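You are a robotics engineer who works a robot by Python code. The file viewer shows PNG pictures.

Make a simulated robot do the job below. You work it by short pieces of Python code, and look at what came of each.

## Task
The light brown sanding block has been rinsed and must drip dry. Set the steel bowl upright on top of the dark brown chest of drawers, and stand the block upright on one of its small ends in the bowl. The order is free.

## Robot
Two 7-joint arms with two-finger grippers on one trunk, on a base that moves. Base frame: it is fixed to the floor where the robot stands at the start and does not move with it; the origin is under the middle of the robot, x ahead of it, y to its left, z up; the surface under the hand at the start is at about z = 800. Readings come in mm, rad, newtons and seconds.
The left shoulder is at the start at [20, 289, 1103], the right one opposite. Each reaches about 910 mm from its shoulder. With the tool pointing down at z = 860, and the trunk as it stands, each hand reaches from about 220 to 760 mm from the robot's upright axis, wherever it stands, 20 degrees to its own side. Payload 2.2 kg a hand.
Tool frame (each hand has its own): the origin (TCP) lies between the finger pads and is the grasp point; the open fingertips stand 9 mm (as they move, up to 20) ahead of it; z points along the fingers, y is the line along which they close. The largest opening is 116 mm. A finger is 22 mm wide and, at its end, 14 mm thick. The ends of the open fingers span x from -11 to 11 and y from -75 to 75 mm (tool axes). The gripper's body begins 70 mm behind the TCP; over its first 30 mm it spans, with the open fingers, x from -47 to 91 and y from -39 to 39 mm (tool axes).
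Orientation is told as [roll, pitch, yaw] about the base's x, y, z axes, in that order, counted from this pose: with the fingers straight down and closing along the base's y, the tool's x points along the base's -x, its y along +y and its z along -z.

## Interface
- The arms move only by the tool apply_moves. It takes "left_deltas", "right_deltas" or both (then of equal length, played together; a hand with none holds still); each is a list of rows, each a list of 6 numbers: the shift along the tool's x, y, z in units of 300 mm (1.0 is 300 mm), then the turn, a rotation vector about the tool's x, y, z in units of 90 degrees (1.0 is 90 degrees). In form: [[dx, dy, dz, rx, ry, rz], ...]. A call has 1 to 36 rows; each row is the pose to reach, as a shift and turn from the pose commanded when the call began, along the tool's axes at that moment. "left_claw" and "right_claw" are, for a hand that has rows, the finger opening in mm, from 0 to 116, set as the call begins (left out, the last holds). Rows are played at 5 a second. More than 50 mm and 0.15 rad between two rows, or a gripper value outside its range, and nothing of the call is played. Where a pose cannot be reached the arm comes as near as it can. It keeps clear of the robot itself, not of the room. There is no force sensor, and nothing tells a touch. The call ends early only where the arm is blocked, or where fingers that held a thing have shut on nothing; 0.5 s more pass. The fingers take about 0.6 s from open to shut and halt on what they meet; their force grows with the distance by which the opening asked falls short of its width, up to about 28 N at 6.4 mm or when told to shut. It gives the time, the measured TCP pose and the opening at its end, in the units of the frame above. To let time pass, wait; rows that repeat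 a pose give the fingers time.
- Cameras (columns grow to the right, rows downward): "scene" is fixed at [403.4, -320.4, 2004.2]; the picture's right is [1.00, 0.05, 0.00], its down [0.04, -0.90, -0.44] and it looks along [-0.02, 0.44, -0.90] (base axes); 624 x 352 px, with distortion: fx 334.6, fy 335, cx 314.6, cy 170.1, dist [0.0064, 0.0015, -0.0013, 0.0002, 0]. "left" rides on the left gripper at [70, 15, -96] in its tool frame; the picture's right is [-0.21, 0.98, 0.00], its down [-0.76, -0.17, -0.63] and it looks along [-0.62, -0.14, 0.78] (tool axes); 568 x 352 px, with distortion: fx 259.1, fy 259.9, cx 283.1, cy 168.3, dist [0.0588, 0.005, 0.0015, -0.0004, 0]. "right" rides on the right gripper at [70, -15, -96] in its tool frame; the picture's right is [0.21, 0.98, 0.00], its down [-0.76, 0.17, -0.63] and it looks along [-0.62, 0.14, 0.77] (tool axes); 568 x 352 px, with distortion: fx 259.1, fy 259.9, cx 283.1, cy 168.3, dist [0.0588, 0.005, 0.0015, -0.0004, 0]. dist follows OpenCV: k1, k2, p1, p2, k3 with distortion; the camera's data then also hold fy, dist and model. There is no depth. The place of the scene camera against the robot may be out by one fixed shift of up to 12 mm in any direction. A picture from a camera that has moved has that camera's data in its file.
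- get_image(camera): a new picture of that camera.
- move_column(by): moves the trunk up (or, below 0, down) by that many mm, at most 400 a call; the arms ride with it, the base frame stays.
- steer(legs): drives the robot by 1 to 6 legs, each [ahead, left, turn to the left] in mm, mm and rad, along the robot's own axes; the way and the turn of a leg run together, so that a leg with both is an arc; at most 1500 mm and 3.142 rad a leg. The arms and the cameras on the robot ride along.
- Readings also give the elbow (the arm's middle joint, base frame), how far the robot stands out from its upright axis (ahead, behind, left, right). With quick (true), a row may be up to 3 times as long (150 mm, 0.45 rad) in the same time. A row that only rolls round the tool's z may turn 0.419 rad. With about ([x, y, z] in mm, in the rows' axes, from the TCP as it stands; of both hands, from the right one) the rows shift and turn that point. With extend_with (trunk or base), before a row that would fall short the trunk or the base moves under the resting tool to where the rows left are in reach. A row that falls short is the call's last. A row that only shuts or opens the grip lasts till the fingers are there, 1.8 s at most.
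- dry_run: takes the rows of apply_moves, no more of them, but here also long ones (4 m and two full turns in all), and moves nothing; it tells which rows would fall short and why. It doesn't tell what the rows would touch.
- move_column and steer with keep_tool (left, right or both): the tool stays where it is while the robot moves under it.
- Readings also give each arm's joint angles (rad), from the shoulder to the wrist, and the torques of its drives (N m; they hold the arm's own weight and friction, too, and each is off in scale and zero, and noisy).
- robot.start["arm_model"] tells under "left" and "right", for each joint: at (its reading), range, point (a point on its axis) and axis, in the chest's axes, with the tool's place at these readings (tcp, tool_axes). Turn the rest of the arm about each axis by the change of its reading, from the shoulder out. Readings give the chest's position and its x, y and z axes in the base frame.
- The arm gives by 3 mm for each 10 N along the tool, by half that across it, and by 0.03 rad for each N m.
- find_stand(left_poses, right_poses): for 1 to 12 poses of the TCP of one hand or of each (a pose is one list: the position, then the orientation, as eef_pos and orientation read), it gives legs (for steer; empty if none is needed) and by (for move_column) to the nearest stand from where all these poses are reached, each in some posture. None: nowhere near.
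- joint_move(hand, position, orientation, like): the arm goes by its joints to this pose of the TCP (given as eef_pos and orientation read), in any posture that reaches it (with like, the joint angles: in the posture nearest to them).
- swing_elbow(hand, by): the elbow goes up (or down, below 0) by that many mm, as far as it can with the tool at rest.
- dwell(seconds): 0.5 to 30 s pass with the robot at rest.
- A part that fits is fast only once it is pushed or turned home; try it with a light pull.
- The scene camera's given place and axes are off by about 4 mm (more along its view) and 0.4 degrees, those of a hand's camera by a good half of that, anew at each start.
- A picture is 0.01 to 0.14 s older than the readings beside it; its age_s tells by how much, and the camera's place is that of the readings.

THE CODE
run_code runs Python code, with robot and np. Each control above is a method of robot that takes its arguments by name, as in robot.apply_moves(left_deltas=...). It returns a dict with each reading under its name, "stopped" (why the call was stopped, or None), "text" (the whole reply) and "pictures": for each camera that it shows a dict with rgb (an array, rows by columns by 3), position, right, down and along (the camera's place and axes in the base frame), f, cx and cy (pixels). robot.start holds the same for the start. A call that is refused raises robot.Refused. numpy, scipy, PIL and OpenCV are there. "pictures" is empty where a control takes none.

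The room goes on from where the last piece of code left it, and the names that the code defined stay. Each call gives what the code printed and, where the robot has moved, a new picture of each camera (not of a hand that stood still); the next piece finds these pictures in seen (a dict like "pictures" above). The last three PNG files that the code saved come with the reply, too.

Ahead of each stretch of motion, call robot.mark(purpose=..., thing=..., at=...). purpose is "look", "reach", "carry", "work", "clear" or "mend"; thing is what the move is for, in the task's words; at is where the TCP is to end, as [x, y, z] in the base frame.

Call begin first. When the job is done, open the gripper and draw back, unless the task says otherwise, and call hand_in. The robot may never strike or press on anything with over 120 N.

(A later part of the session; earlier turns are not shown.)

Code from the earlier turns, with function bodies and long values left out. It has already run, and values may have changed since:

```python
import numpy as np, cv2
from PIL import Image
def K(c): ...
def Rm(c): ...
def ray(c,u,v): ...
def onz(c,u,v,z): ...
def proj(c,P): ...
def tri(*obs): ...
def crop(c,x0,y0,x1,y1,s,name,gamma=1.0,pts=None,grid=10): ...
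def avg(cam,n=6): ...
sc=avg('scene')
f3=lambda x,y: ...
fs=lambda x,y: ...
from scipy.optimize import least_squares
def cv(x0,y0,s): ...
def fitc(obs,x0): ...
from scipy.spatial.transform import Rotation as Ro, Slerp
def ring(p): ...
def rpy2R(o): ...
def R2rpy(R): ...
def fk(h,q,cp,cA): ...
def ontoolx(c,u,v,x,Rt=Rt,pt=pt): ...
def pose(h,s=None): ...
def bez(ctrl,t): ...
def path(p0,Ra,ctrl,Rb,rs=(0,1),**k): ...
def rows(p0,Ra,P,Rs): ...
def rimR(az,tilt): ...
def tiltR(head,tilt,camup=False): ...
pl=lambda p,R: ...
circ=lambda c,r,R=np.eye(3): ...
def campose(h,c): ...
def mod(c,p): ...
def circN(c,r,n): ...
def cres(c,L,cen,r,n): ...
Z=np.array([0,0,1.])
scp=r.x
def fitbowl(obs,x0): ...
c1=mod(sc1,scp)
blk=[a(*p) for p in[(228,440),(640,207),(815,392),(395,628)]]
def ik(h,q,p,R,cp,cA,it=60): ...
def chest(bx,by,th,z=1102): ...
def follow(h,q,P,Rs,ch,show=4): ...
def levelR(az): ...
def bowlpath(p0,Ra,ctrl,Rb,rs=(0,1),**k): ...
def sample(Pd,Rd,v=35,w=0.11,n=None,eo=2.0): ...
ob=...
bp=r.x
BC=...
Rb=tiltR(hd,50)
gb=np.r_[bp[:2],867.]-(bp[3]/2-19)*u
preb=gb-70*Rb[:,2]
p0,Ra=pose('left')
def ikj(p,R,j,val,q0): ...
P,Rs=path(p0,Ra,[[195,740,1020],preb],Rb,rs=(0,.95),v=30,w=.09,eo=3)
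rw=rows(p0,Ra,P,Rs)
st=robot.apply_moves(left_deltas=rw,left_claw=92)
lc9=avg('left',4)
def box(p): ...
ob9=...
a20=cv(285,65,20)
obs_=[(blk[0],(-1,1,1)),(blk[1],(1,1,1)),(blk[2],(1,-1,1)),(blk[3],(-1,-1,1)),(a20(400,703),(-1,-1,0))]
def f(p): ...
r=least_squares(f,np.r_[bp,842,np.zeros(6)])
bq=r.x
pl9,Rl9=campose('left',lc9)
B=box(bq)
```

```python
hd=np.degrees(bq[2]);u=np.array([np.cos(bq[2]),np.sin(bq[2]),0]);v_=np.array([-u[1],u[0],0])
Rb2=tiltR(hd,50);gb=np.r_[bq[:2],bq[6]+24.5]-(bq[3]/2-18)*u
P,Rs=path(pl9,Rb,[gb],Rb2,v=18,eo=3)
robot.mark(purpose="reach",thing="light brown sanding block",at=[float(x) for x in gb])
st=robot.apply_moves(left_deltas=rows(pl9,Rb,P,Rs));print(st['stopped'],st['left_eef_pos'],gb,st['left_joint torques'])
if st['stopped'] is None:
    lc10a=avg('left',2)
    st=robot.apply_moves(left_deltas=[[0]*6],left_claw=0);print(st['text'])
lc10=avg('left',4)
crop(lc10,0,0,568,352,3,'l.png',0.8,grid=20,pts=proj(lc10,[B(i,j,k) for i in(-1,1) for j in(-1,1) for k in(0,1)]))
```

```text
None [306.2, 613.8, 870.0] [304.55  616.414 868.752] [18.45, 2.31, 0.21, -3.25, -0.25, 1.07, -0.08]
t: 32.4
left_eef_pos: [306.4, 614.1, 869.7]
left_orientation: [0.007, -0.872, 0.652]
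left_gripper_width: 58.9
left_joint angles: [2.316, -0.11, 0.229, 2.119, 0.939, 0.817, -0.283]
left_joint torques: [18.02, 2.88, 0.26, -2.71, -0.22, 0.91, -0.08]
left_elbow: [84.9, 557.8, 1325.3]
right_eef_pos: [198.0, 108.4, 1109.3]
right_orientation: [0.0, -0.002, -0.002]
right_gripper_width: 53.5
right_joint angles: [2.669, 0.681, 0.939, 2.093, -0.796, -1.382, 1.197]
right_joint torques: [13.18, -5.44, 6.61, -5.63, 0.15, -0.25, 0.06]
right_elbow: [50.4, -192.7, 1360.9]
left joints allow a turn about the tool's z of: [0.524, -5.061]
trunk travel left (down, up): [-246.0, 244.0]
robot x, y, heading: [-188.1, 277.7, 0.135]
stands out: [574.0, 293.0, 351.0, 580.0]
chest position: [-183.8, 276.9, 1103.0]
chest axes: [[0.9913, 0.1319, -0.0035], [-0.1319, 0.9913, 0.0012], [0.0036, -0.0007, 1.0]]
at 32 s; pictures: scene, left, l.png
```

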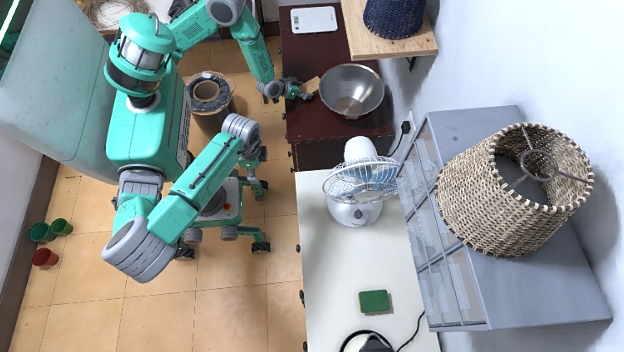

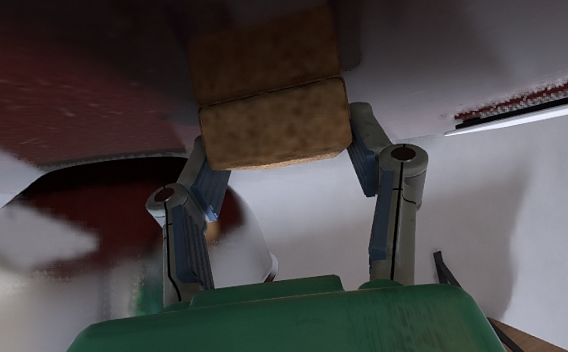

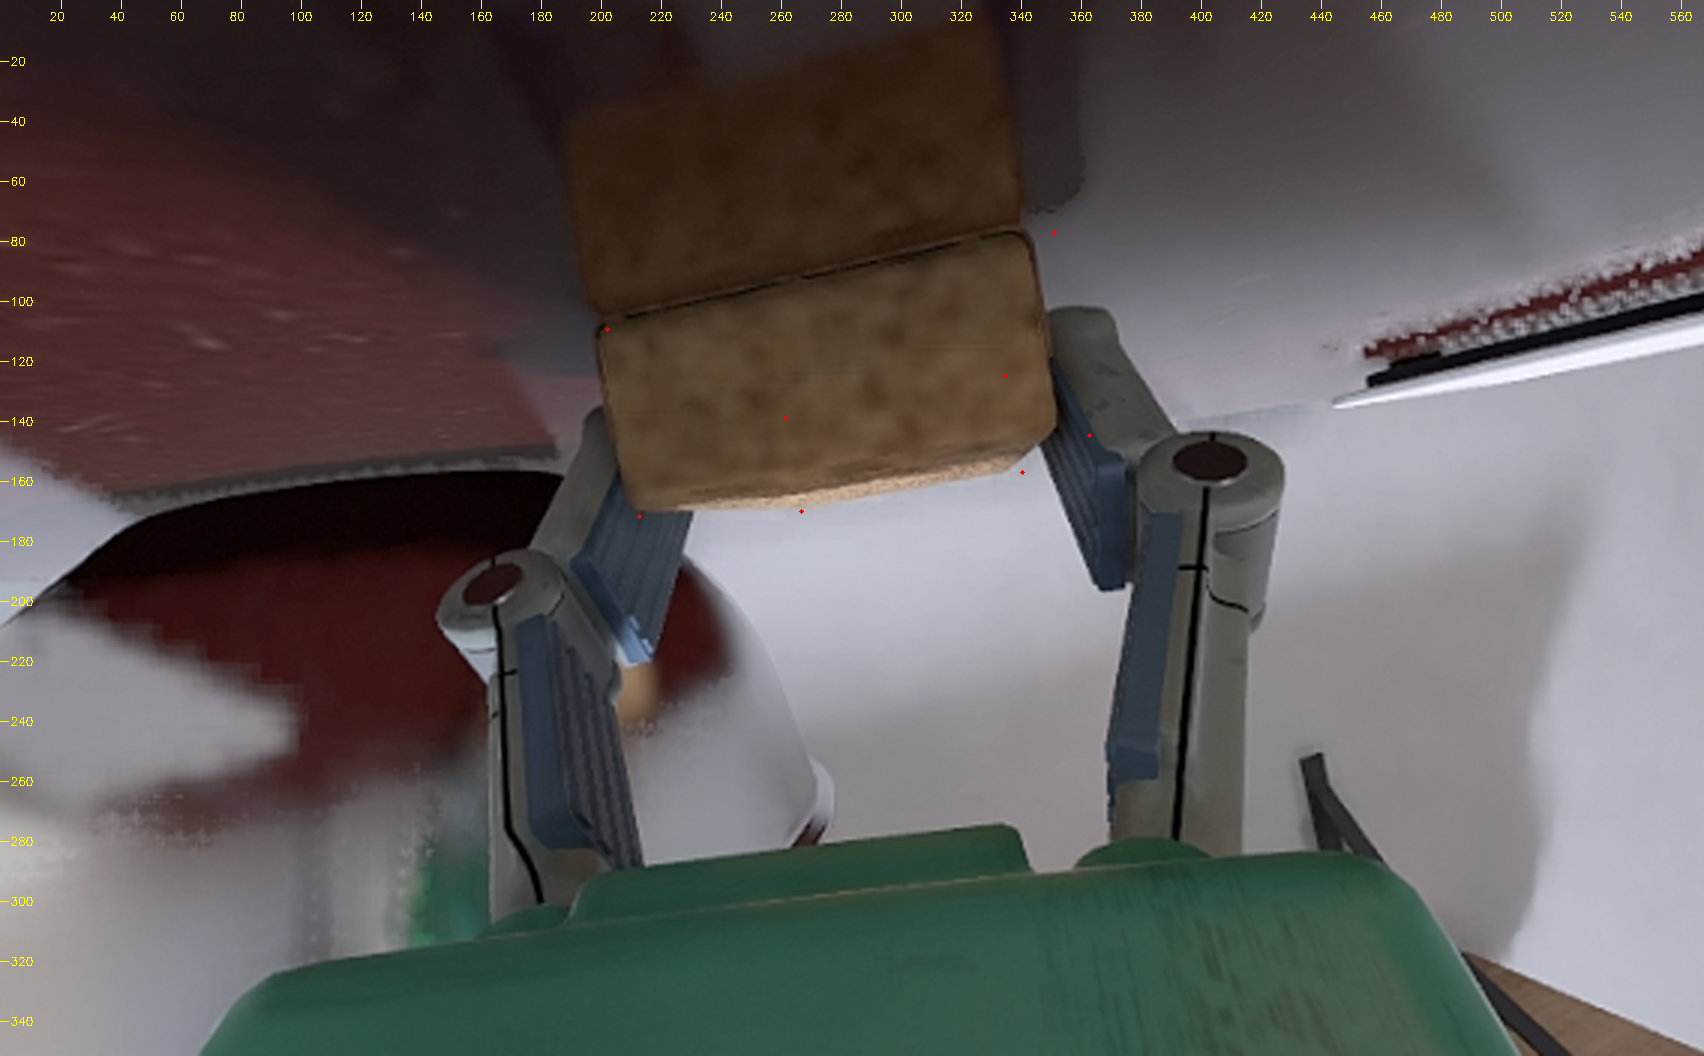

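```python
ob10=[(f3(594,325),(-1,-1,0)),(f3(1029,224),(-1,1,0)),(f3(1062,428),(-1,1,1)),(f3(627,514),(-1,-1,1)),(f3(1006,470),(1,1,1))]
def f(p):
    q=bq.copy();q[[0,1,2,6]]=p;B=box(q);return np.concatenate([proj(lc10,B(*k))[0]-x for x,k in ob10])
r=least_squares(f,bq[[0,1,2,6]]);print(r.x,r.fun);b10=bq.copy();b10[[0,1,2,6]]=r.x
pl10,Rl10=campose('left',lc10);print(pl10)
B=box(b10);keys=[(i,j,k) for i in(-1,1) for j in(-1,1) for k in(0,1)]
cT=(np.array([B(*k) for k in keys])-pl10)@Rl10;footT=Rl10.T@(B(1,0,.5)-pl10);axT=Rl10.T@(B(1,0,.5)-B(-1,0,.5));axT/=np.linalg.norm(axT);print(footT,axT)
blkT=(np.array([B(i,j,k) for i in np.linspace(-1,1,8) for j in(-1,0,1) for k in(0,1)])-pl10)@Rl10
grT=np.array([[x,y,z] for x in np.linspace(-47,91,8) for y in(-55,-25,0,25,55) for z in(-70,-85,-100,-120,-140)]+[[x,y,z] for x in(-13,13) for y in(-62,62) for z in(15,-25,-50)])
prof=np.array([[0,3],[57,3],[86,34],[105,55],[116,80],[123,120],[130,124]],float);prof=np.c_[np.interp(np.linspace(0,6,300),range(7),prof[:,0]),np.interp(np.linspace(0,6,300),range(7),prof[:,1])]
def bd(X):
    q=np.c_[np.linalg.norm(X[:,:2]-BC[:2],axis=1),X[:,2]-842];return np.linalg.norm(q[:,None]-prof[None],axis=2).min()
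hp=130;Rq=tiltR(hp+180,40,True);hv=np.array([np.cos(np.radians(hp)),np.sin(np.radians(hp)),0]);print('axis',Rq@axT)
foot=np.r_[BC[:2],846.]-4*hv;gq=foot-Rq@footT;print(gq)
P,Rs=path(pl10,Rb2,[pl10+[-25,15,190],gq+[-120,70,235],gq+[0,0,185],gq+[0,0,30]],Rq,rs=(.08,.62),v=26,w=.11,eo=3)
for p,R in zip(P,Rs.as_matrix()):
    w=p-208*R[:,2];print(p.round(),'blk',round(bd(p+blkT@R.T)),round((p+blkT@R.T)[:,2].min()),'grip',round(bd(p+grT@R.T)),'wr',w.round(),round(np.hypot(max(0,460-.135*(w[1]-372)-w[0]),max(0,1285-w[2]))))
print('final',bd(gq+grT@Rq.T))
rw=rows(pl10,Rb2,P,Rs);print(robot.dry_run(left_deltas=rw)['text'])
```

```text
[336.408 637.458   0.654 842.765] [-0.336 -0.231  0.269  1.996  0.681  0.14  -0.967 -1.874  0.582 -0.415]
[304.872 613.78  868.071]
[-50.92   -0.786  79.73 ] [-0.643 -0.004  0.766]
axis [ 0.002  0.003 -1.   ]
[492.16  557.355 939.808]
[304. 614. 874.] blk 41 849 grip 44 wr [ 178.  516. 1008.] 381
[302. 616. 893.] blk 35 868 grip 38 wr [ 177.  518. 1027.] 369
[301. 617. 919.] blk 27 893 grip 30 wr [ 175.  520. 1052.] 352
[302. 619. 939.] blk 29 908 grip 25 wr [ 181.  524. 1080.] 330
[303. 619. 957.] blk 28 919 grip 14 wr [ 189.  530. 1107.] 306
[305. 620. 974.] blk 28 928 grip 18 wr [ 198.  537. 1132.] 284
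[308. 620. 990.] blk 27 937 grip 21 wr [ 208.  545. 1156.] 263
[ 311.  620. 1005.] blk 24 945 grip 36 wr [ 218.  554. 1178.] 243
[ 316.  620. 1019.] blk 25 952 grip 52 wr [ 227.  563. 1199.] 224
[ 321.  620. 1032.] blk 27 959 grip 68 wr [ 237.  573. 1217.] 207
[ 326.  619. 1045.] blk 29 965 grip 82 wr [ 247.  583. 1234.] 191
[ 333.  618. 1056.] blk 32 971 grip 96 wr [ 257.  594. 1248.] 177
[ 339.  617. 1066.] blk 35 977 grip 108 wr [ 267.  605. 1260.] 164
[ 346.  615. 1075.] blk 38 982 grip 110 wr [ 276.  616. 1270.] 152
[ 354.  613. 1082.] blk 37 986 grip 110 wr [ 285.  627. 1278.] 141
[ 362.  611. 1089.] blk 36 991 grip 111 wr [ 293.  637. 1284.] 131
[ 370.  609. 1095.] blk 36 994 grip 112 wr [ 301.  648. 1287.] 122
[ 378.  606. 1099.] blk 34 998 grip 112 wr [ 308.  657. 1288.] 113
[ 386.  604. 1103.] blk 35 1001 grip 112 wr [ 315.  666. 1287.] 106
[ 395.  601. 1105.] blk 40 1004 grip 113 wr [ 321.  675. 1284.] 99
[ 403.  598. 1106.] blk 44 1007 grip 114 wr [ 326.  682. 1279.] 93
[ 412.  595. 1105.] blk 47 1009 grip 116 wr [ 330.  689. 1272.] 88
[ 422.  590. 1103.] blk 52 1009 grip 118 wr [ 336.  693. 1263.] 83
[ 444.  581. 1093.] blk 58 999 grip 111 wr [ 358.  684. 1252.] 68
[ 461.  573. 1076.] blk 66 983 grip 101 wr [ 375.  676. 1236.] 66
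[ 474.  567. 1056.] blk 75 962 grip 88 wr [ 388.  669. 1215.] 77
[ 484.  562. 1032.] blk 77 939 grip 74 wr [ 398.  665. 1192.] 96
[ 489.  559. 1008.] blk 64 914 grip 64 wr [ 403.  661. 1167.] 119
[492. 558. 987.] blk 48 893 grip 50 wr [ 406.  660. 1146.] 140
[492. 557. 974.] blk 35 880 grip 40 wr [ 406.  660. 1133.] 152
[492. 557. 970.] blk 31 876 grip 36 wr [ 406.  660. 1129.] 157
final 15.864613134008653
every row is in reach
at 32 s; pictures: scene
```

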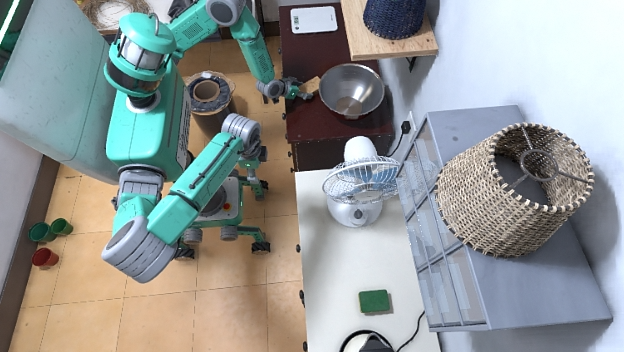

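```python
wn=np.array([np.cos(.138),np.sin(.138),0]);w0=np.array([689,507,0.])
def onwall(c,u,v): d=ray(c,u,v);return c['position']+d*((w0-c['position'])@wn)/(d@wn)
A=onwall(c1,*fs(1008,293));A2=onwall(c1,*fs(1000,327));F=onz(c1,*fs(490,366),A2[2]);F2=onz(c1,*fs(497,328),A[2]);print(A,A2,F,F2)
def shelfd(w): return np.hypot(max(0,(F-w)@wn),max(0,A2[2]-w[2]))
hp=145;hv=np.array([np.cos(np.radians(hp)),np.sin(np.radians(hp)),0]);Rq=tiltR(hp+180,40,True)
foot=np.r_[BC[:2],846.]-6*hv;gq=foot-Rq@footT
P,Rs=path(pl10,Rb2,[pl10+[-65,15,190],gq+[-150,85,255],gq+[-5,0,135],gq+[0,0,28]],Rq,rs=(.06,.66),v=26,w=.115,eo=3)
for p,R in zip(P,Rs.as_matrix()):
    w=p-208*R[:,2];print(p.round(),'blk',round(bd(p+blkT@R.T)),round((p+blkT@R.T)[:,2].min()),'grip',round(bd(p+grT@R.T)),round((p+grT@R.T)[:,2].min()),'wr',w.round(),round(shelfd(w)),round(min(shelfd(x) for x in p+grT@R.T)))
print('final',bd(gq+grT@Rq.T))
rw=rows(pl10,Rb2,P,Rs);print(robot.dry_run(left_deltas=rw)['text'])
```

```text
[ 703.85   400.072 1319.159] [ 704.593  394.729 1303.644] [ 466.196  360.951 1303.644] [ 467.934  368.972 1319.159]
[303. 614. 874.] blk 41 849 grip 45 849 wr [ 177.  516. 1008.] 397 346
[297. 616. 893.] blk 38 867 grip 42 868 wr [ 172.  518. 1026.] 387 333
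[292. 618. 917.] blk 36 890 grip 39 893 wr [ 168.  520. 1053.] 372 312
[289. 619. 938.] blk 43 904 grip 36 913 wr [ 171.  526. 1082.] 349 287
[287. 620. 958.] blk 42 917 grip 28 929 wr [ 175.  532. 1109.] 328 263
[287. 621. 977.] blk 47 928 grip 33 945 wr [ 181.  539. 1136.] 308 241
[288. 622. 994.] blk 45 939 grip 39 959 wr [ 188.  547. 1160.] 289 221
[ 291.  622. 1011.] blk 46 948 grip 52 974 wr [ 195.  555. 1183.] 270 202
[ 294.  623. 1026.] blk 49 957 grip 67 987 wr [ 203.  564. 1203.] 254 185
[ 299.  622. 1040.] blk 52 965 grip 81 1000 wr [ 211.  573. 1222.] 238 171
[ 305.  622. 1052.] blk 54 972 grip 95 1012 wr [ 220.  583. 1238.] 224 158
[ 312.  621. 1063.] blk 55 977 grip 107 1023 wr [ 228.  592. 1252.] 210 147
[ 319.  619. 1073.] blk 55 982 grip 117 1033 wr [ 237.  602. 1263.] 198 138
[ 328.  617. 1081.] blk 54 987 grip 121 1042 wr [ 246.  611. 1272.] 186 126
[ 337.  615. 1087.] blk 52 990 grip 117 1048 wr [ 255.  620. 1278.] 176 106
[ 346.  613. 1092.] blk 46 992 grip 115 1054 wr [ 263.  629. 1282.] 166 87
[ 356.  610. 1095.] blk 41 994 grip 113 1058 wr [ 271.  637. 1283.] 157 70
[ 367.  607. 1097.] blk 34 995 grip 109 1062 wr [ 279.  644. 1282.] 149 56
[ 377.  603. 1097.] blk 30 996 grip 106 1064 wr [ 286.  650. 1278.] 141 46
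[ 388.  599. 1096.] blk 33 996 grip 103 1066 wr [ 292.  656. 1272.] 135 39
[ 399.  596. 1094.] blk 32 995 grip 102 1067 wr [ 298.  660. 1264.] 131 39
[ 409.  591. 1090.] blk 35 994 grip 101 1067 wr [ 304.  664. 1254.] 129 45
[ 424.  586. 1082.] blk 40 988 grip 98 1062 wr [ 314.  662. 1241.] 125 56
[ 443.  577. 1067.] blk 52 973 grip 89 1047 wr [ 334.  654. 1227.] 119 71
[ 460.  570. 1049.] blk 65 955 grip 80 1029 wr [ 351.  646. 1209.] 121 89
[ 474.  563. 1028.] blk 71 935 grip 70 1009 wr [ 365.  640. 1188.] 132 109
[ 485.  558. 1005.] blk 61 912 grip 62 986 wr [ 375.  635. 1165.] 148 132
[490. 555. 985.] blk 46 891 grip 49 965 wr [ 381.  632. 1144.] 166 153
[492. 555. 972.] blk 33 878 grip 39 952 wr [ 383.  631. 1131.] 178 166
[492. 554. 968.] blk 29 874 grip 35 948 wr [ 383.  631. 1127.] 182 170
final 16.970751871247916
every row is in reach
at 32 s; pictures: scene
```

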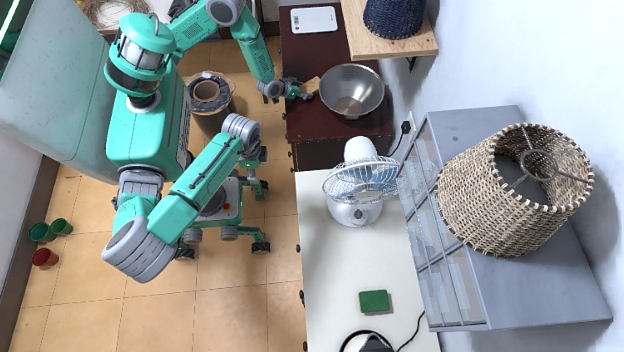

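```python
robot.mark(purpose="carry",thing="light brown sanding block",at=[float(x) for x in gq])
st=robot.apply_moves(left_deltas=rw);print(st['text'])
lc11=avg('left',4);sc11=mod(avg('scene',4),scp);rc11=avg('right',3)
pl11,Rl11=campose('left',lc11);X=pl11+cT@Rl11.T
crop(lc11,0,0,568,352,3,'l.png',0.8,grid=20,pts=np.r_[proj(lc11,X),proj(lc11,circN(np.r_[BC[:2],845],57,Z)[::40]),proj(lc11,circN(np.r_[BC[:2],966],129.3,Z)[::20])])
crop(sc11,280,30,400,130,10,'s.png',0.8,pts=proj(sc11,X))
crop(rc11,400,200,568,352,6,'r.png',0.8,pts=proj(rc11,X))
```

```text
t: 39.3
left_eef_pos: [491.1, 554.3, 968.3]
left_orientation: [-0.008, 0.696, 2.526]
left_gripper_width: 58.9
left_joint angles: [2.08, 0.433, 0.726, 1.339, 2.457, 0.476, -0.36]
left_joint torques: [24.78, -1.55, 6.94, -5.22, 0.03, -0.93, -0.04]
left_elbow: [81.5, 736.8, 1246.1]
right_eef_pos: [198.1, 109.5, 1110.9]
right_orientation: [-0.001, -0.002, -0.002]
right_gripper_width: 53.5
right_joint angles: [2.672, 0.682, 0.941, 2.094, -0.794, -1.386, 1.197]
right_joint torques: [13.23, -5.34, 6.58, -5.79, 0.14, -0.24, 0.08]
right_elbow: [43.7, -193.7, 1358.9]
left joints allow a turn about the tool's z of: [2.967, -3.491]
trunk travel left (down, up): [-246.0, 244.0]
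robot x, y, heading: [-188.1, 277.7, 0.135]
stands out: [755.0, 293.0, 506.0, 579.0]
chest position: [-182.3, 279.3, 1102.2]
chest axes: [[0.9913, 0.1318, -0.0042], [-0.1318, 0.9913, 0.0001], [0.0042, 0.0005, 1.0]]
at 39 s; pictures: scene, left, l.png, s.png, r.png
```

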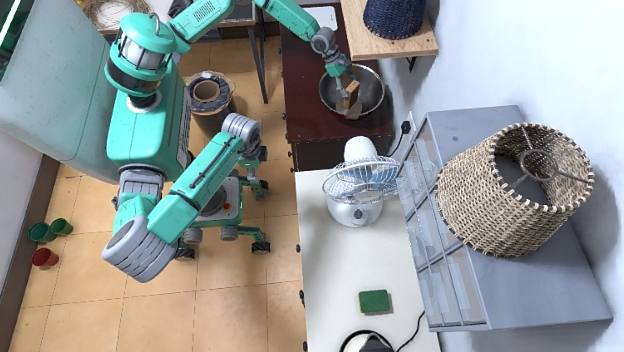

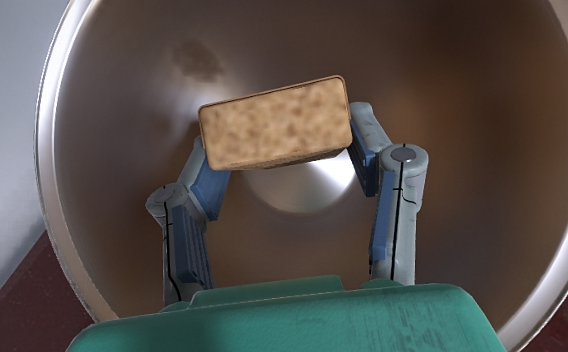

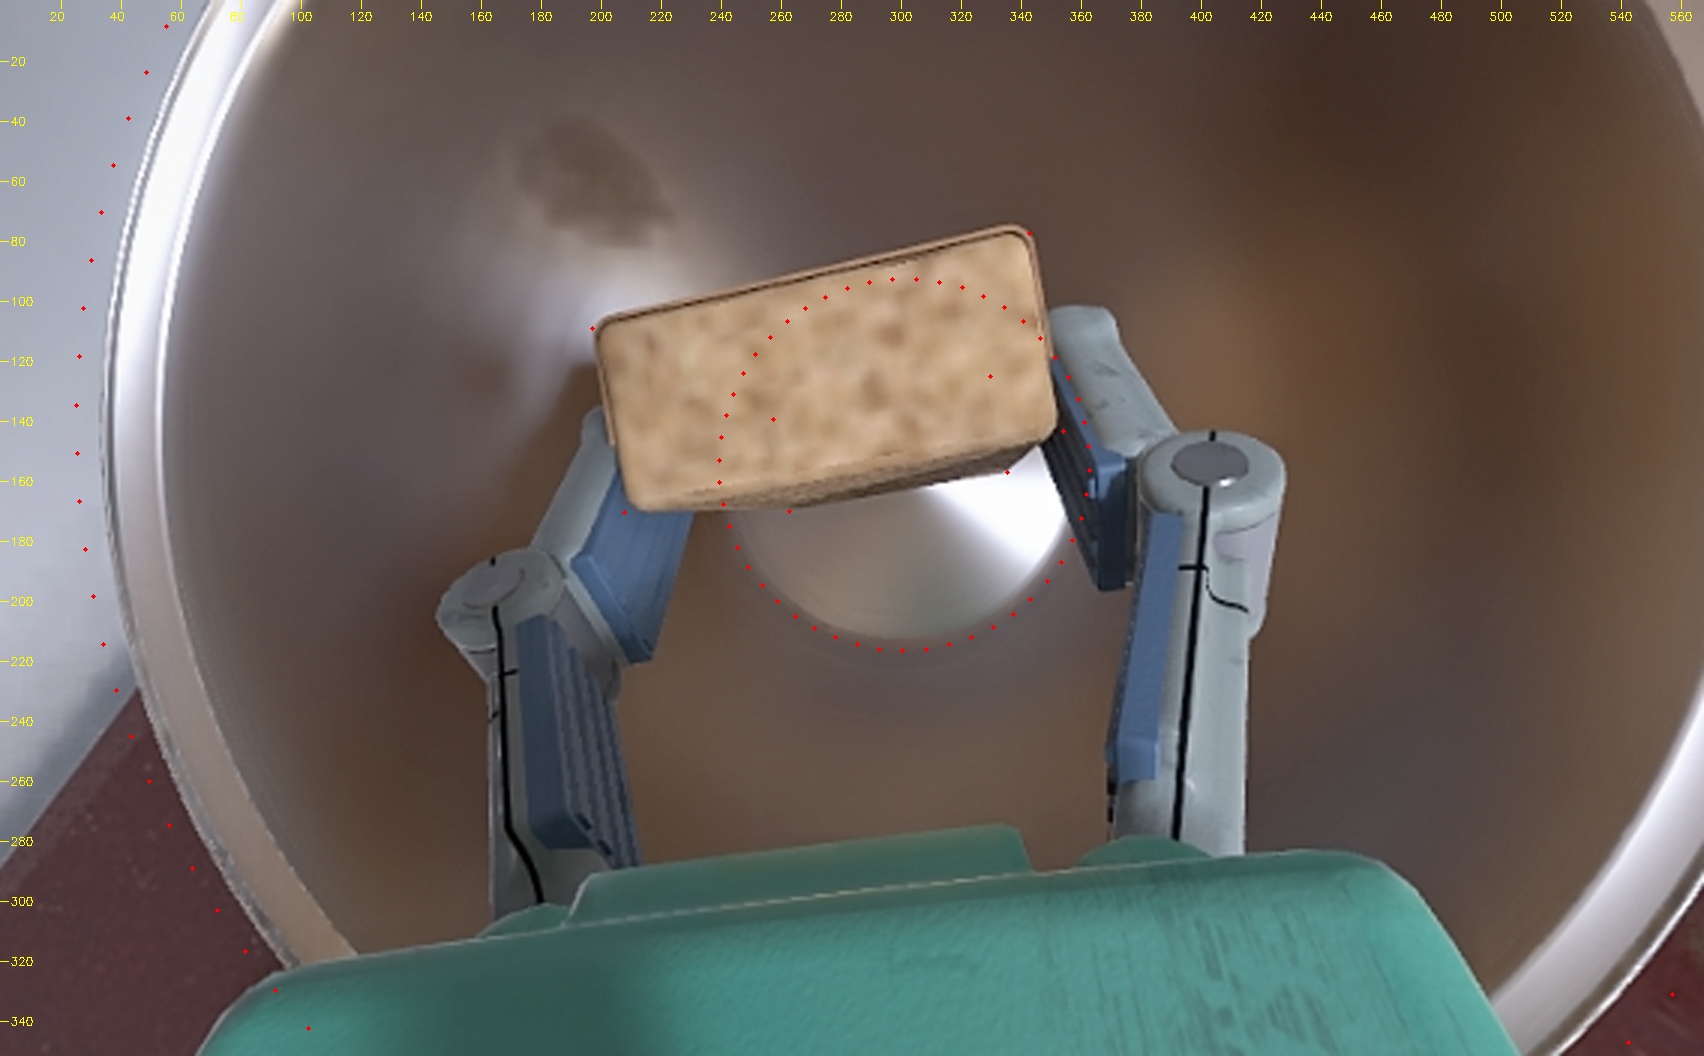

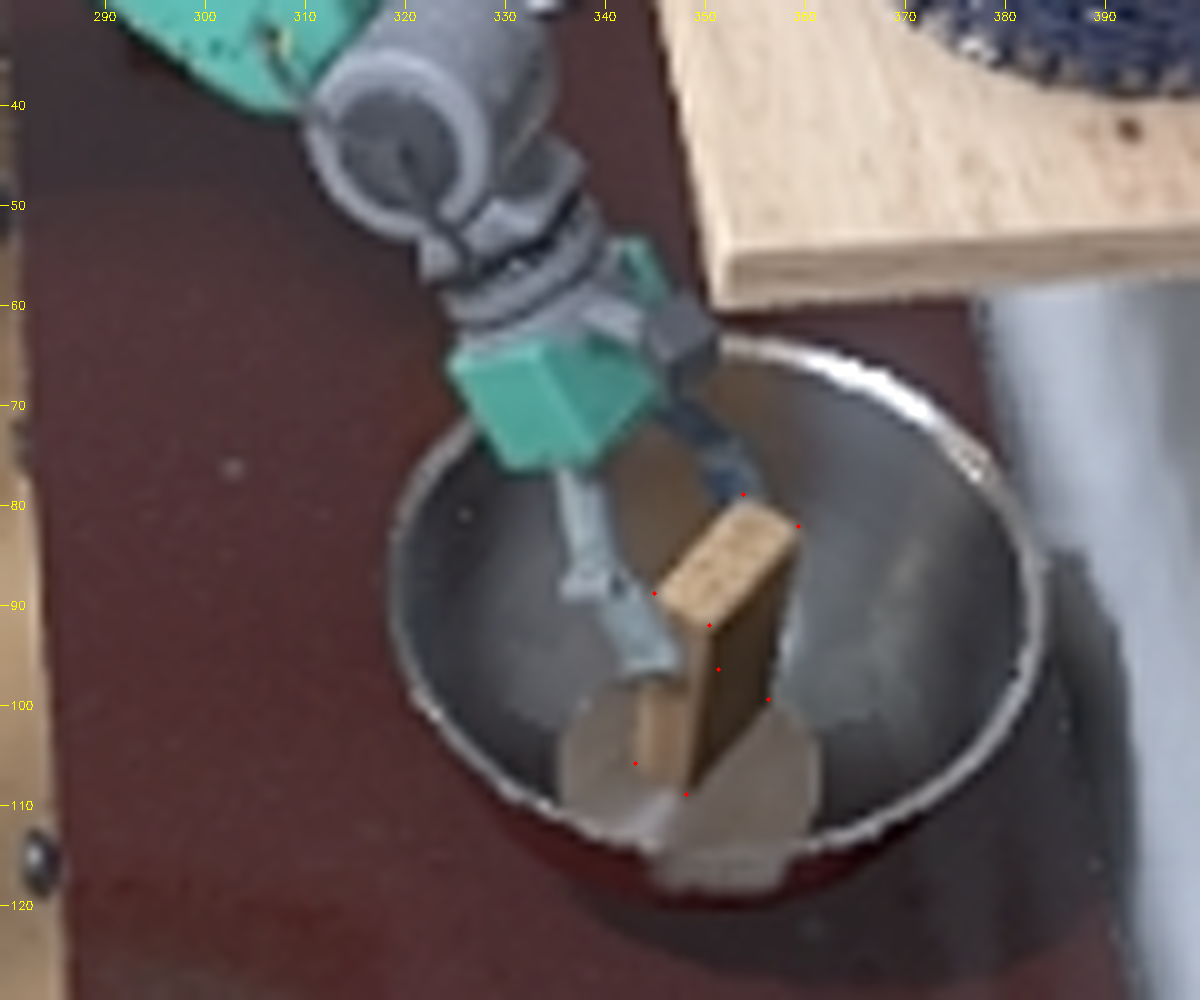

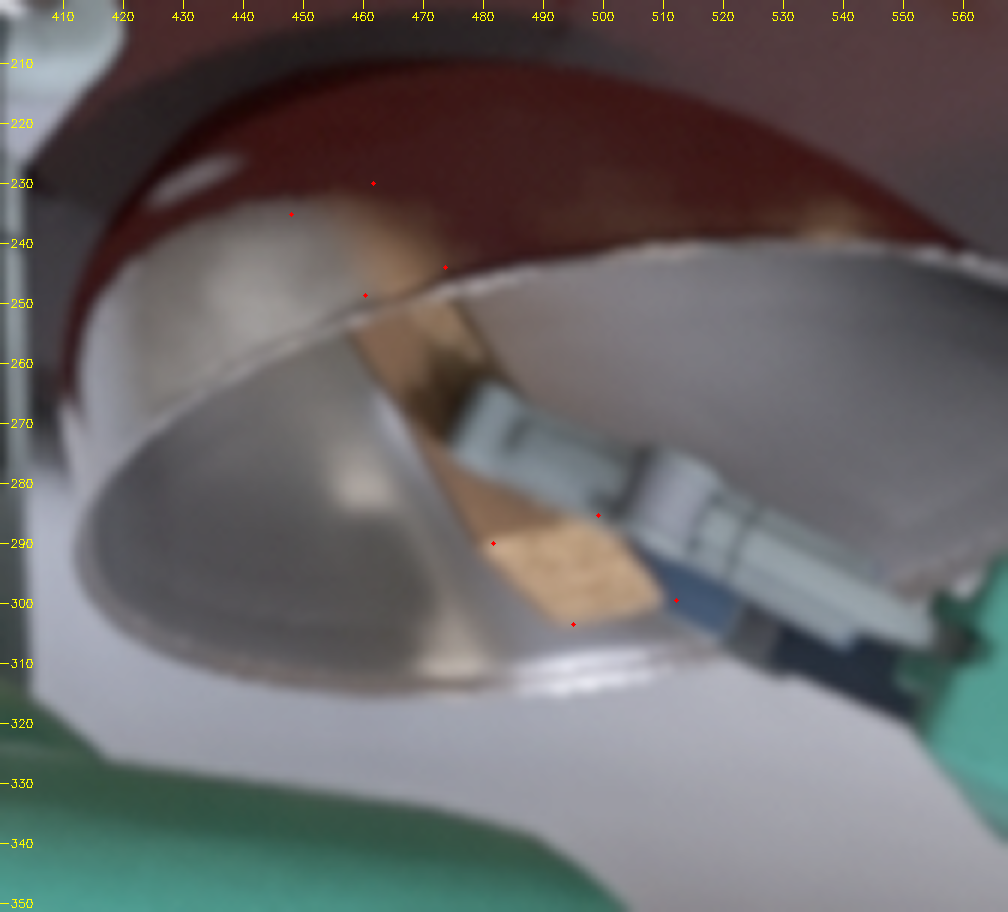

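```python
r11=[f3(*p) for p in[(205,5),(140,150),(108,300),(100,430),(112,600),(160,760),(220,875),(280,958),(1570,1047),(1640,980),(1698,905)]]
print(fitc([(lc11,r11)],[498,551,964,129.3])[0] if 0 else '')
r=least_squares(lambda p:[np.linalg.norm(onz(lc11,u,v,p[2])[:2]-p[:2])-129.3 for u,v in r11],[498,551,964]);print(r.x,r.fun)
print('tcp',pl11,'foot',pl11+Rl11@footT,'axis',Rl11@axT,X[:,2])
```

```text
[498.321 552.041 962.478] [-0.193  0.324 -0.212 -0.435  0.463  0.461  0.031 -0.472 -0.301  0.153
  0.171]
tcp [490.435 554.696 966.342] foot [501.084 548.908 872.515] axis [ 0.003  0.01  -1.   ] [981.512 981.583 980.911 980.982 872.78  872.851 872.179 872.251]
at 39 s; pictures: none, as the robot has not moved
```

```python
tq0=st['left_joint torques']
pe=pl11+[0,0,-31]
P,Rs=path(pl11,Rl11,[pe],Rl11,v=9,eo=4)
robot.mark(purpose="carry",thing="light brown sanding block",at=[float(x) for x in pe])
st=robot.apply_moves(left_deltas=rows(pl11,Rl11,P,Rs));print([st[k] for k in('stopped','left_eef_pos','left_orientation','left_gripper_width','left_joint torques')],tq0)
lc12=avg('left',4);sc12=mod(avg('scene',4),scp);rc12=avg('right',3)
pl12,Rl12=campose('left',lc12);X=pl12+cT@Rl12.T;print(pl12,Rl12@axT)
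crop(lc12,0,0,568,352,3,'l.png',0.8,grid=20,pts=proj(lc12,X))
crop(sc12,280,30,400,130,10,'s.png',0.8,pts=proj(sc12,X))
```

```text
[None, [493.2, 554.9, 937.5], [-0.012, 0.7, 2.522], 58.9, [22.44, -1.84, 5.79, -3.95, 0.13, -0.19, 0.08]] [24.78, -1.55, 6.94, -5.22, 0.03, -0.93, -0.04]
[492.243 555.195 937.323] [ 0.008  0.01  -1.   ]
at 41 s; pictures: scene, left, l.png, s.png
```

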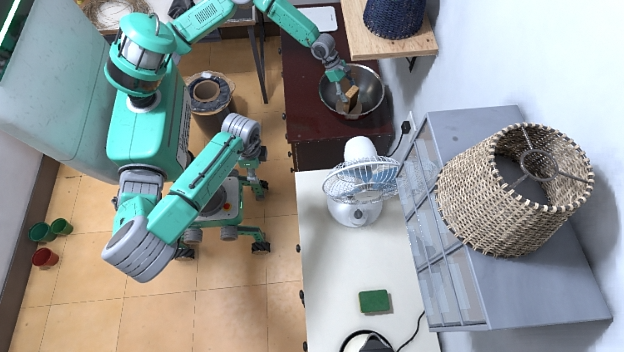

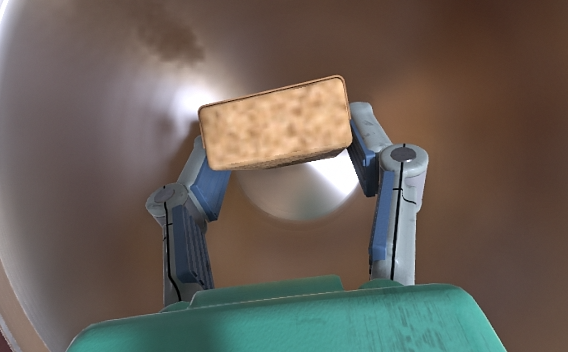

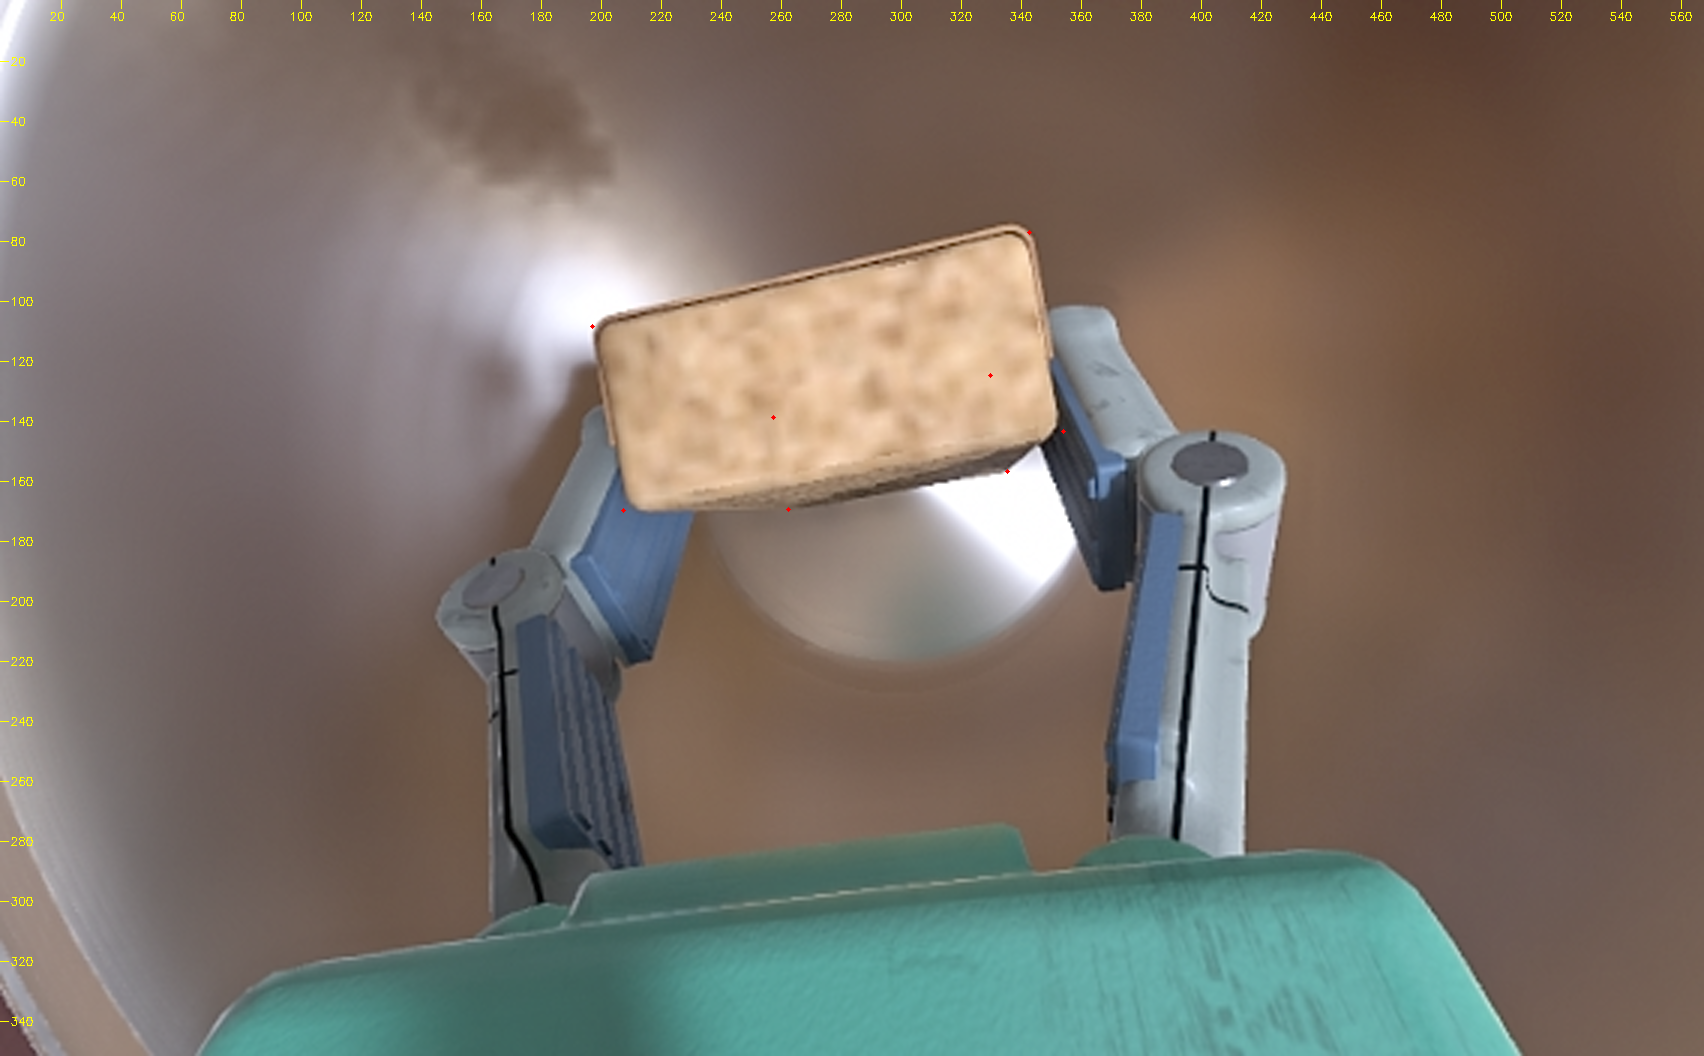

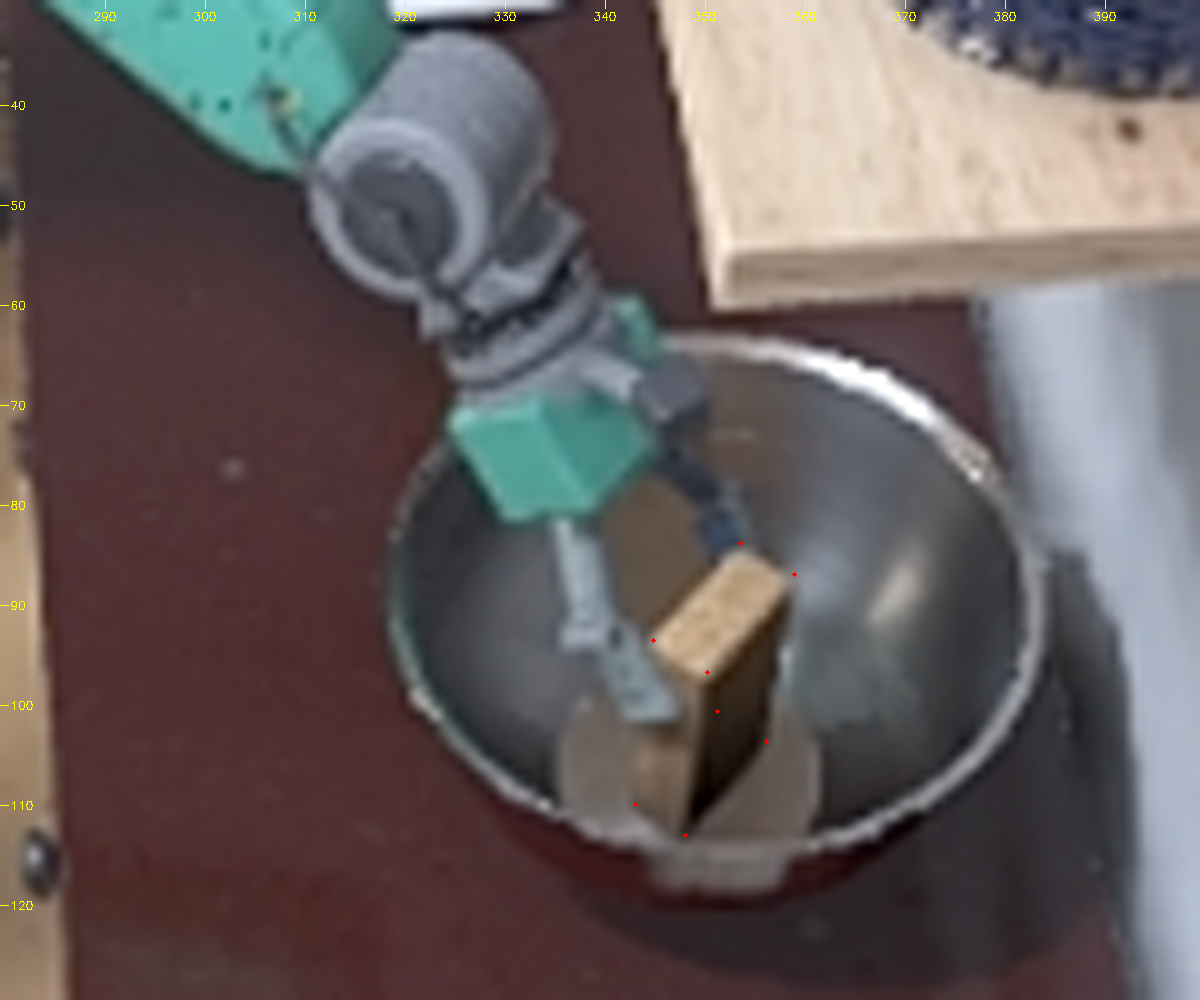

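```python
back=-Rl12[:,2];pe=pl12+190*back+75*hv
robot.mark(purpose="clear",thing="light brown sanding block",at=[float(x) for x in pe])
P,Rs=path(pl12,Rl12,[pl12+150*back+[0,0,15],pe],Rl12,v=24,eo=3)
print([(round(bd(p+grT@Rl12.T)),round(min(shelfd(x) for x in p+grT@Rl12.T))) for p in P])
rw=rows(pl12,Rl12,P,Rs);d=robot.dry_run(left_deltas=rw)['text'];print(d)
if 'every row' in d:
    st=robot.apply_moves(left_deltas=[[0]*6],left_claw=92);print(st['left_gripper_width'],st['stopped'])
    if st['left_gripper_width']>80:
        st=robot.apply_moves(left_deltas=rw);print(st['text'])
lc13=avg('left',4);sc13=mod(avg('scene',4),scp);rc13=avg('right',3)
crop(lc13,0,0,568,352,2,'l.png',0.8,grid=20,pts=proj(lc13,X))
crop(sc13,280,30,400,130,10,'s.png',0.8,pts=proj(sc13,X))
Image.fromarray(np.hstack([sc['rgb'][:,270:460],sc13['rgb'][:,270:460]])).resize((1140,1056),Image.BICUBIC).save('cmp.png')
```

```text
[(16, 195), (18, 181), (31, 163), (42, 145), (40, 128), (45, 112), (54, 97), (68, 85), (84, 79), (101, 79), (116, 83), (125, 88), (128, 90)]
every row is in reach
90.6 None
t: 45.5
left_eef_pos: [332.7, 666.7, 1082.2]
left_orientation: [-0.004, 0.693, 2.526]
left_gripper_width: 90.6
left_joint angles: [2.625, 0.852, 0.518, 1.812, 2.361, 0.656, -0.333]
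left_joint torques: [15.31, -8.96, 8.25, -5.07, 0.23, -0.8, -0.04]
left_elbow: [-93.8, 849.9, 1305.7]
right_eef_pos: [197.0, 110.3, 1110.8]
right_orientation: [-0.001, -0.002, -0.002]
right_gripper_width: 53.5
right_joint angles: [2.669, 0.682, 0.939, 2.091, -0.796, -1.386, 1.196]
right_joint torques: [13.7, -5.03, 6.65, -5.63, 0.13, -0.2, 0.07]
right_elbow: [47.3, -191.7, 1360.1]
left joints allow a turn about the tool's z of: [2.967, -3.665]
trunk travel left (down, up): [-246.0, 244.0]
robot x, y, heading: [-188.1, 277.7, 0.135]
stands out: [621.0, 293.0, 638.0, 577.0]
chest position: [-183.2, 279.1, 1101.2]
chest axes: [[0.9913, 0.1319, -0.0033], [-0.1319, 0.9913, -0.0009], [0.0032, 0.0013, 1.0]]
at 46 s; pictures: scene, left, l.png, s.png, cmp.png
```

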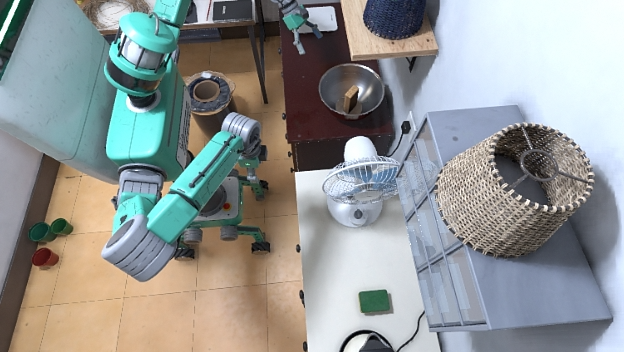

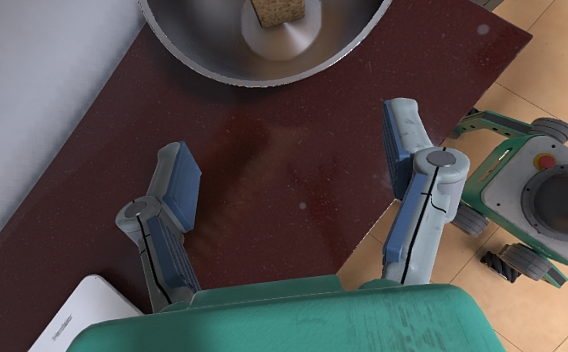

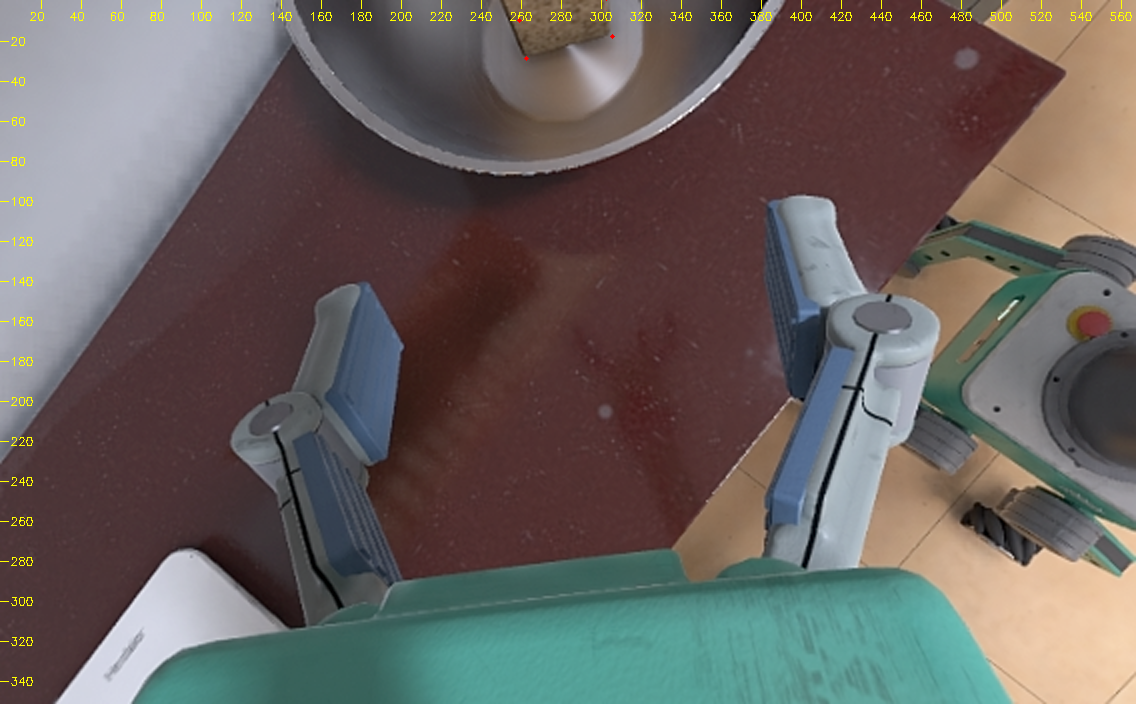

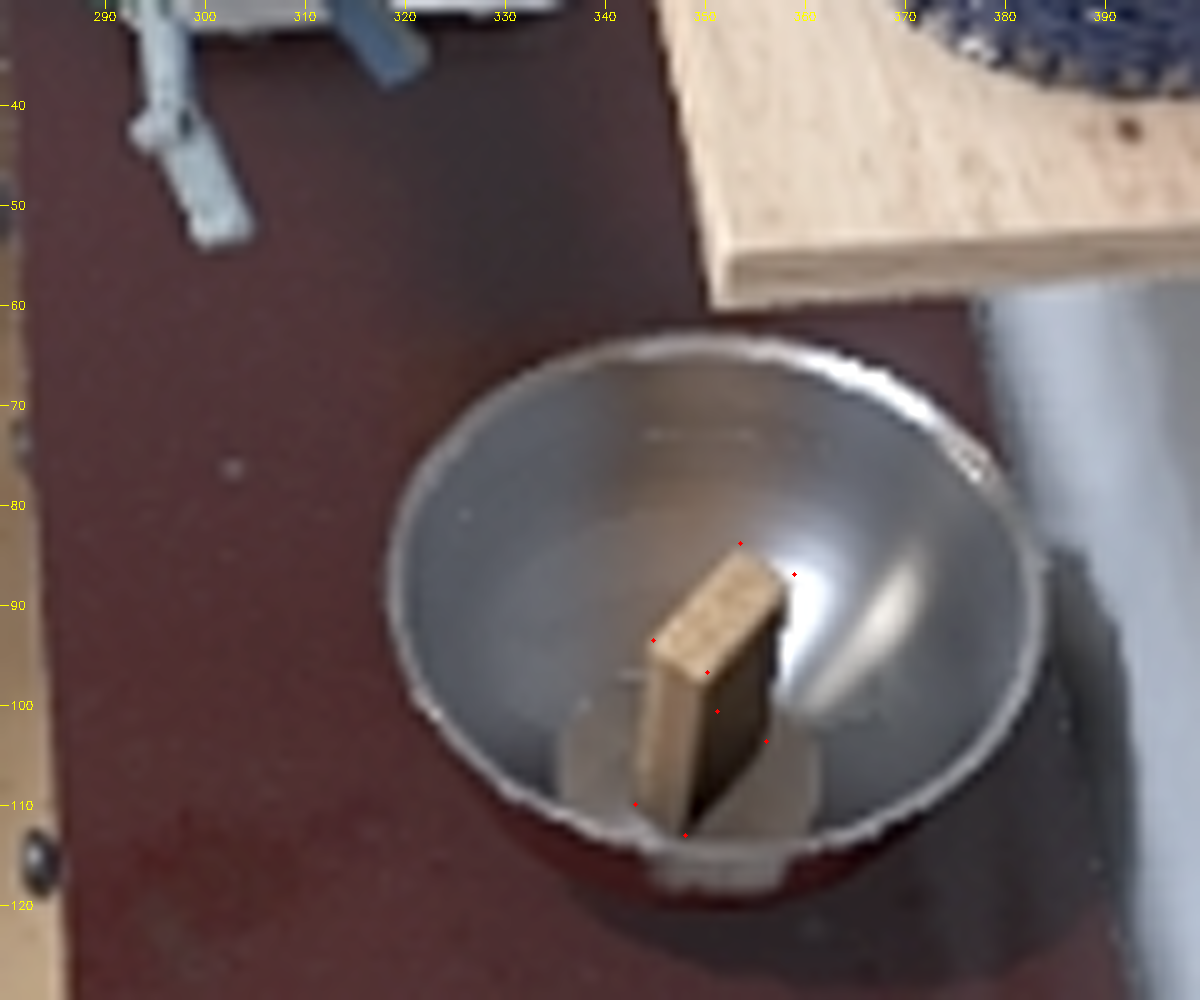

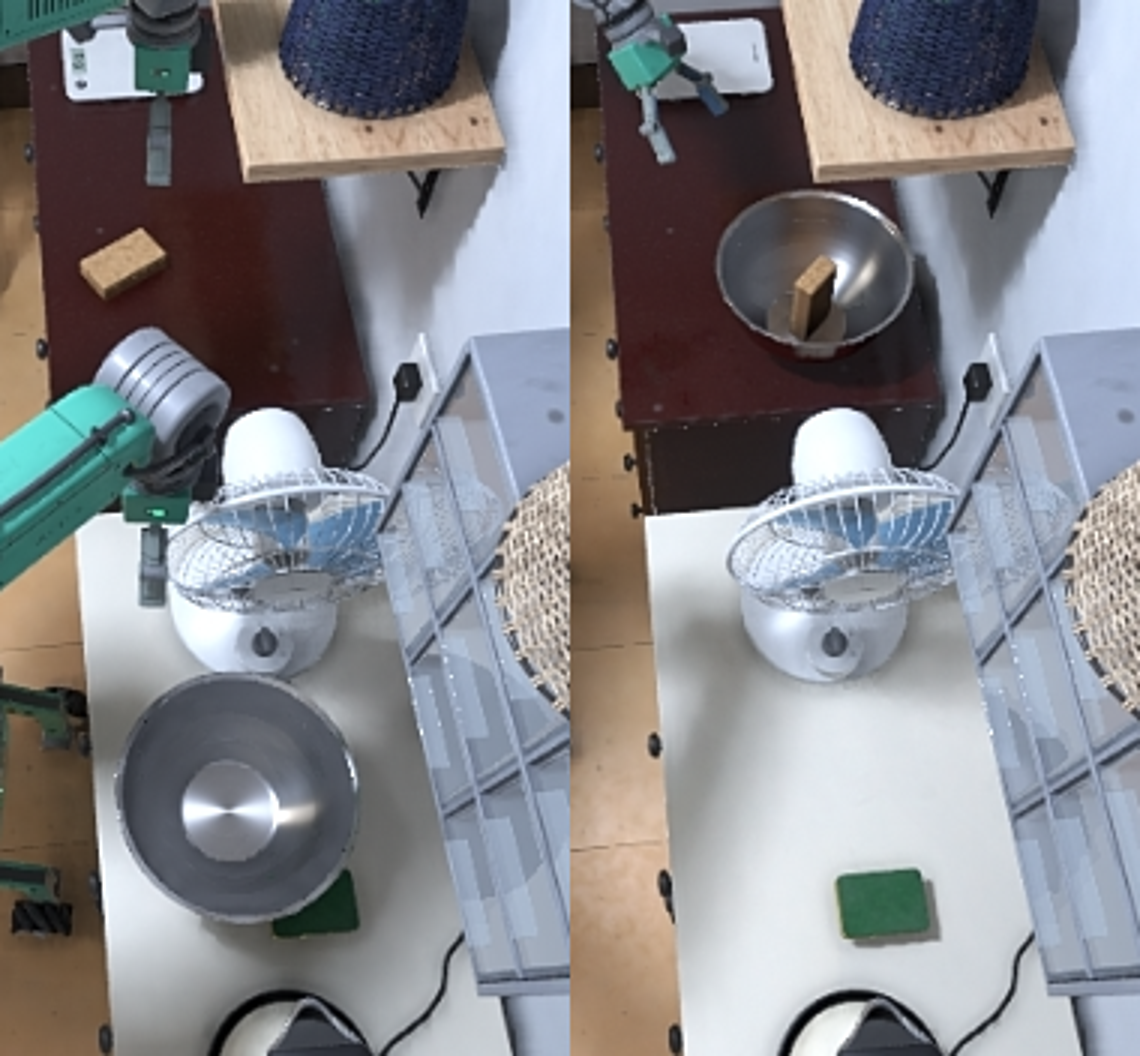

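Request:
hand_in()

```text
Handed in.
```

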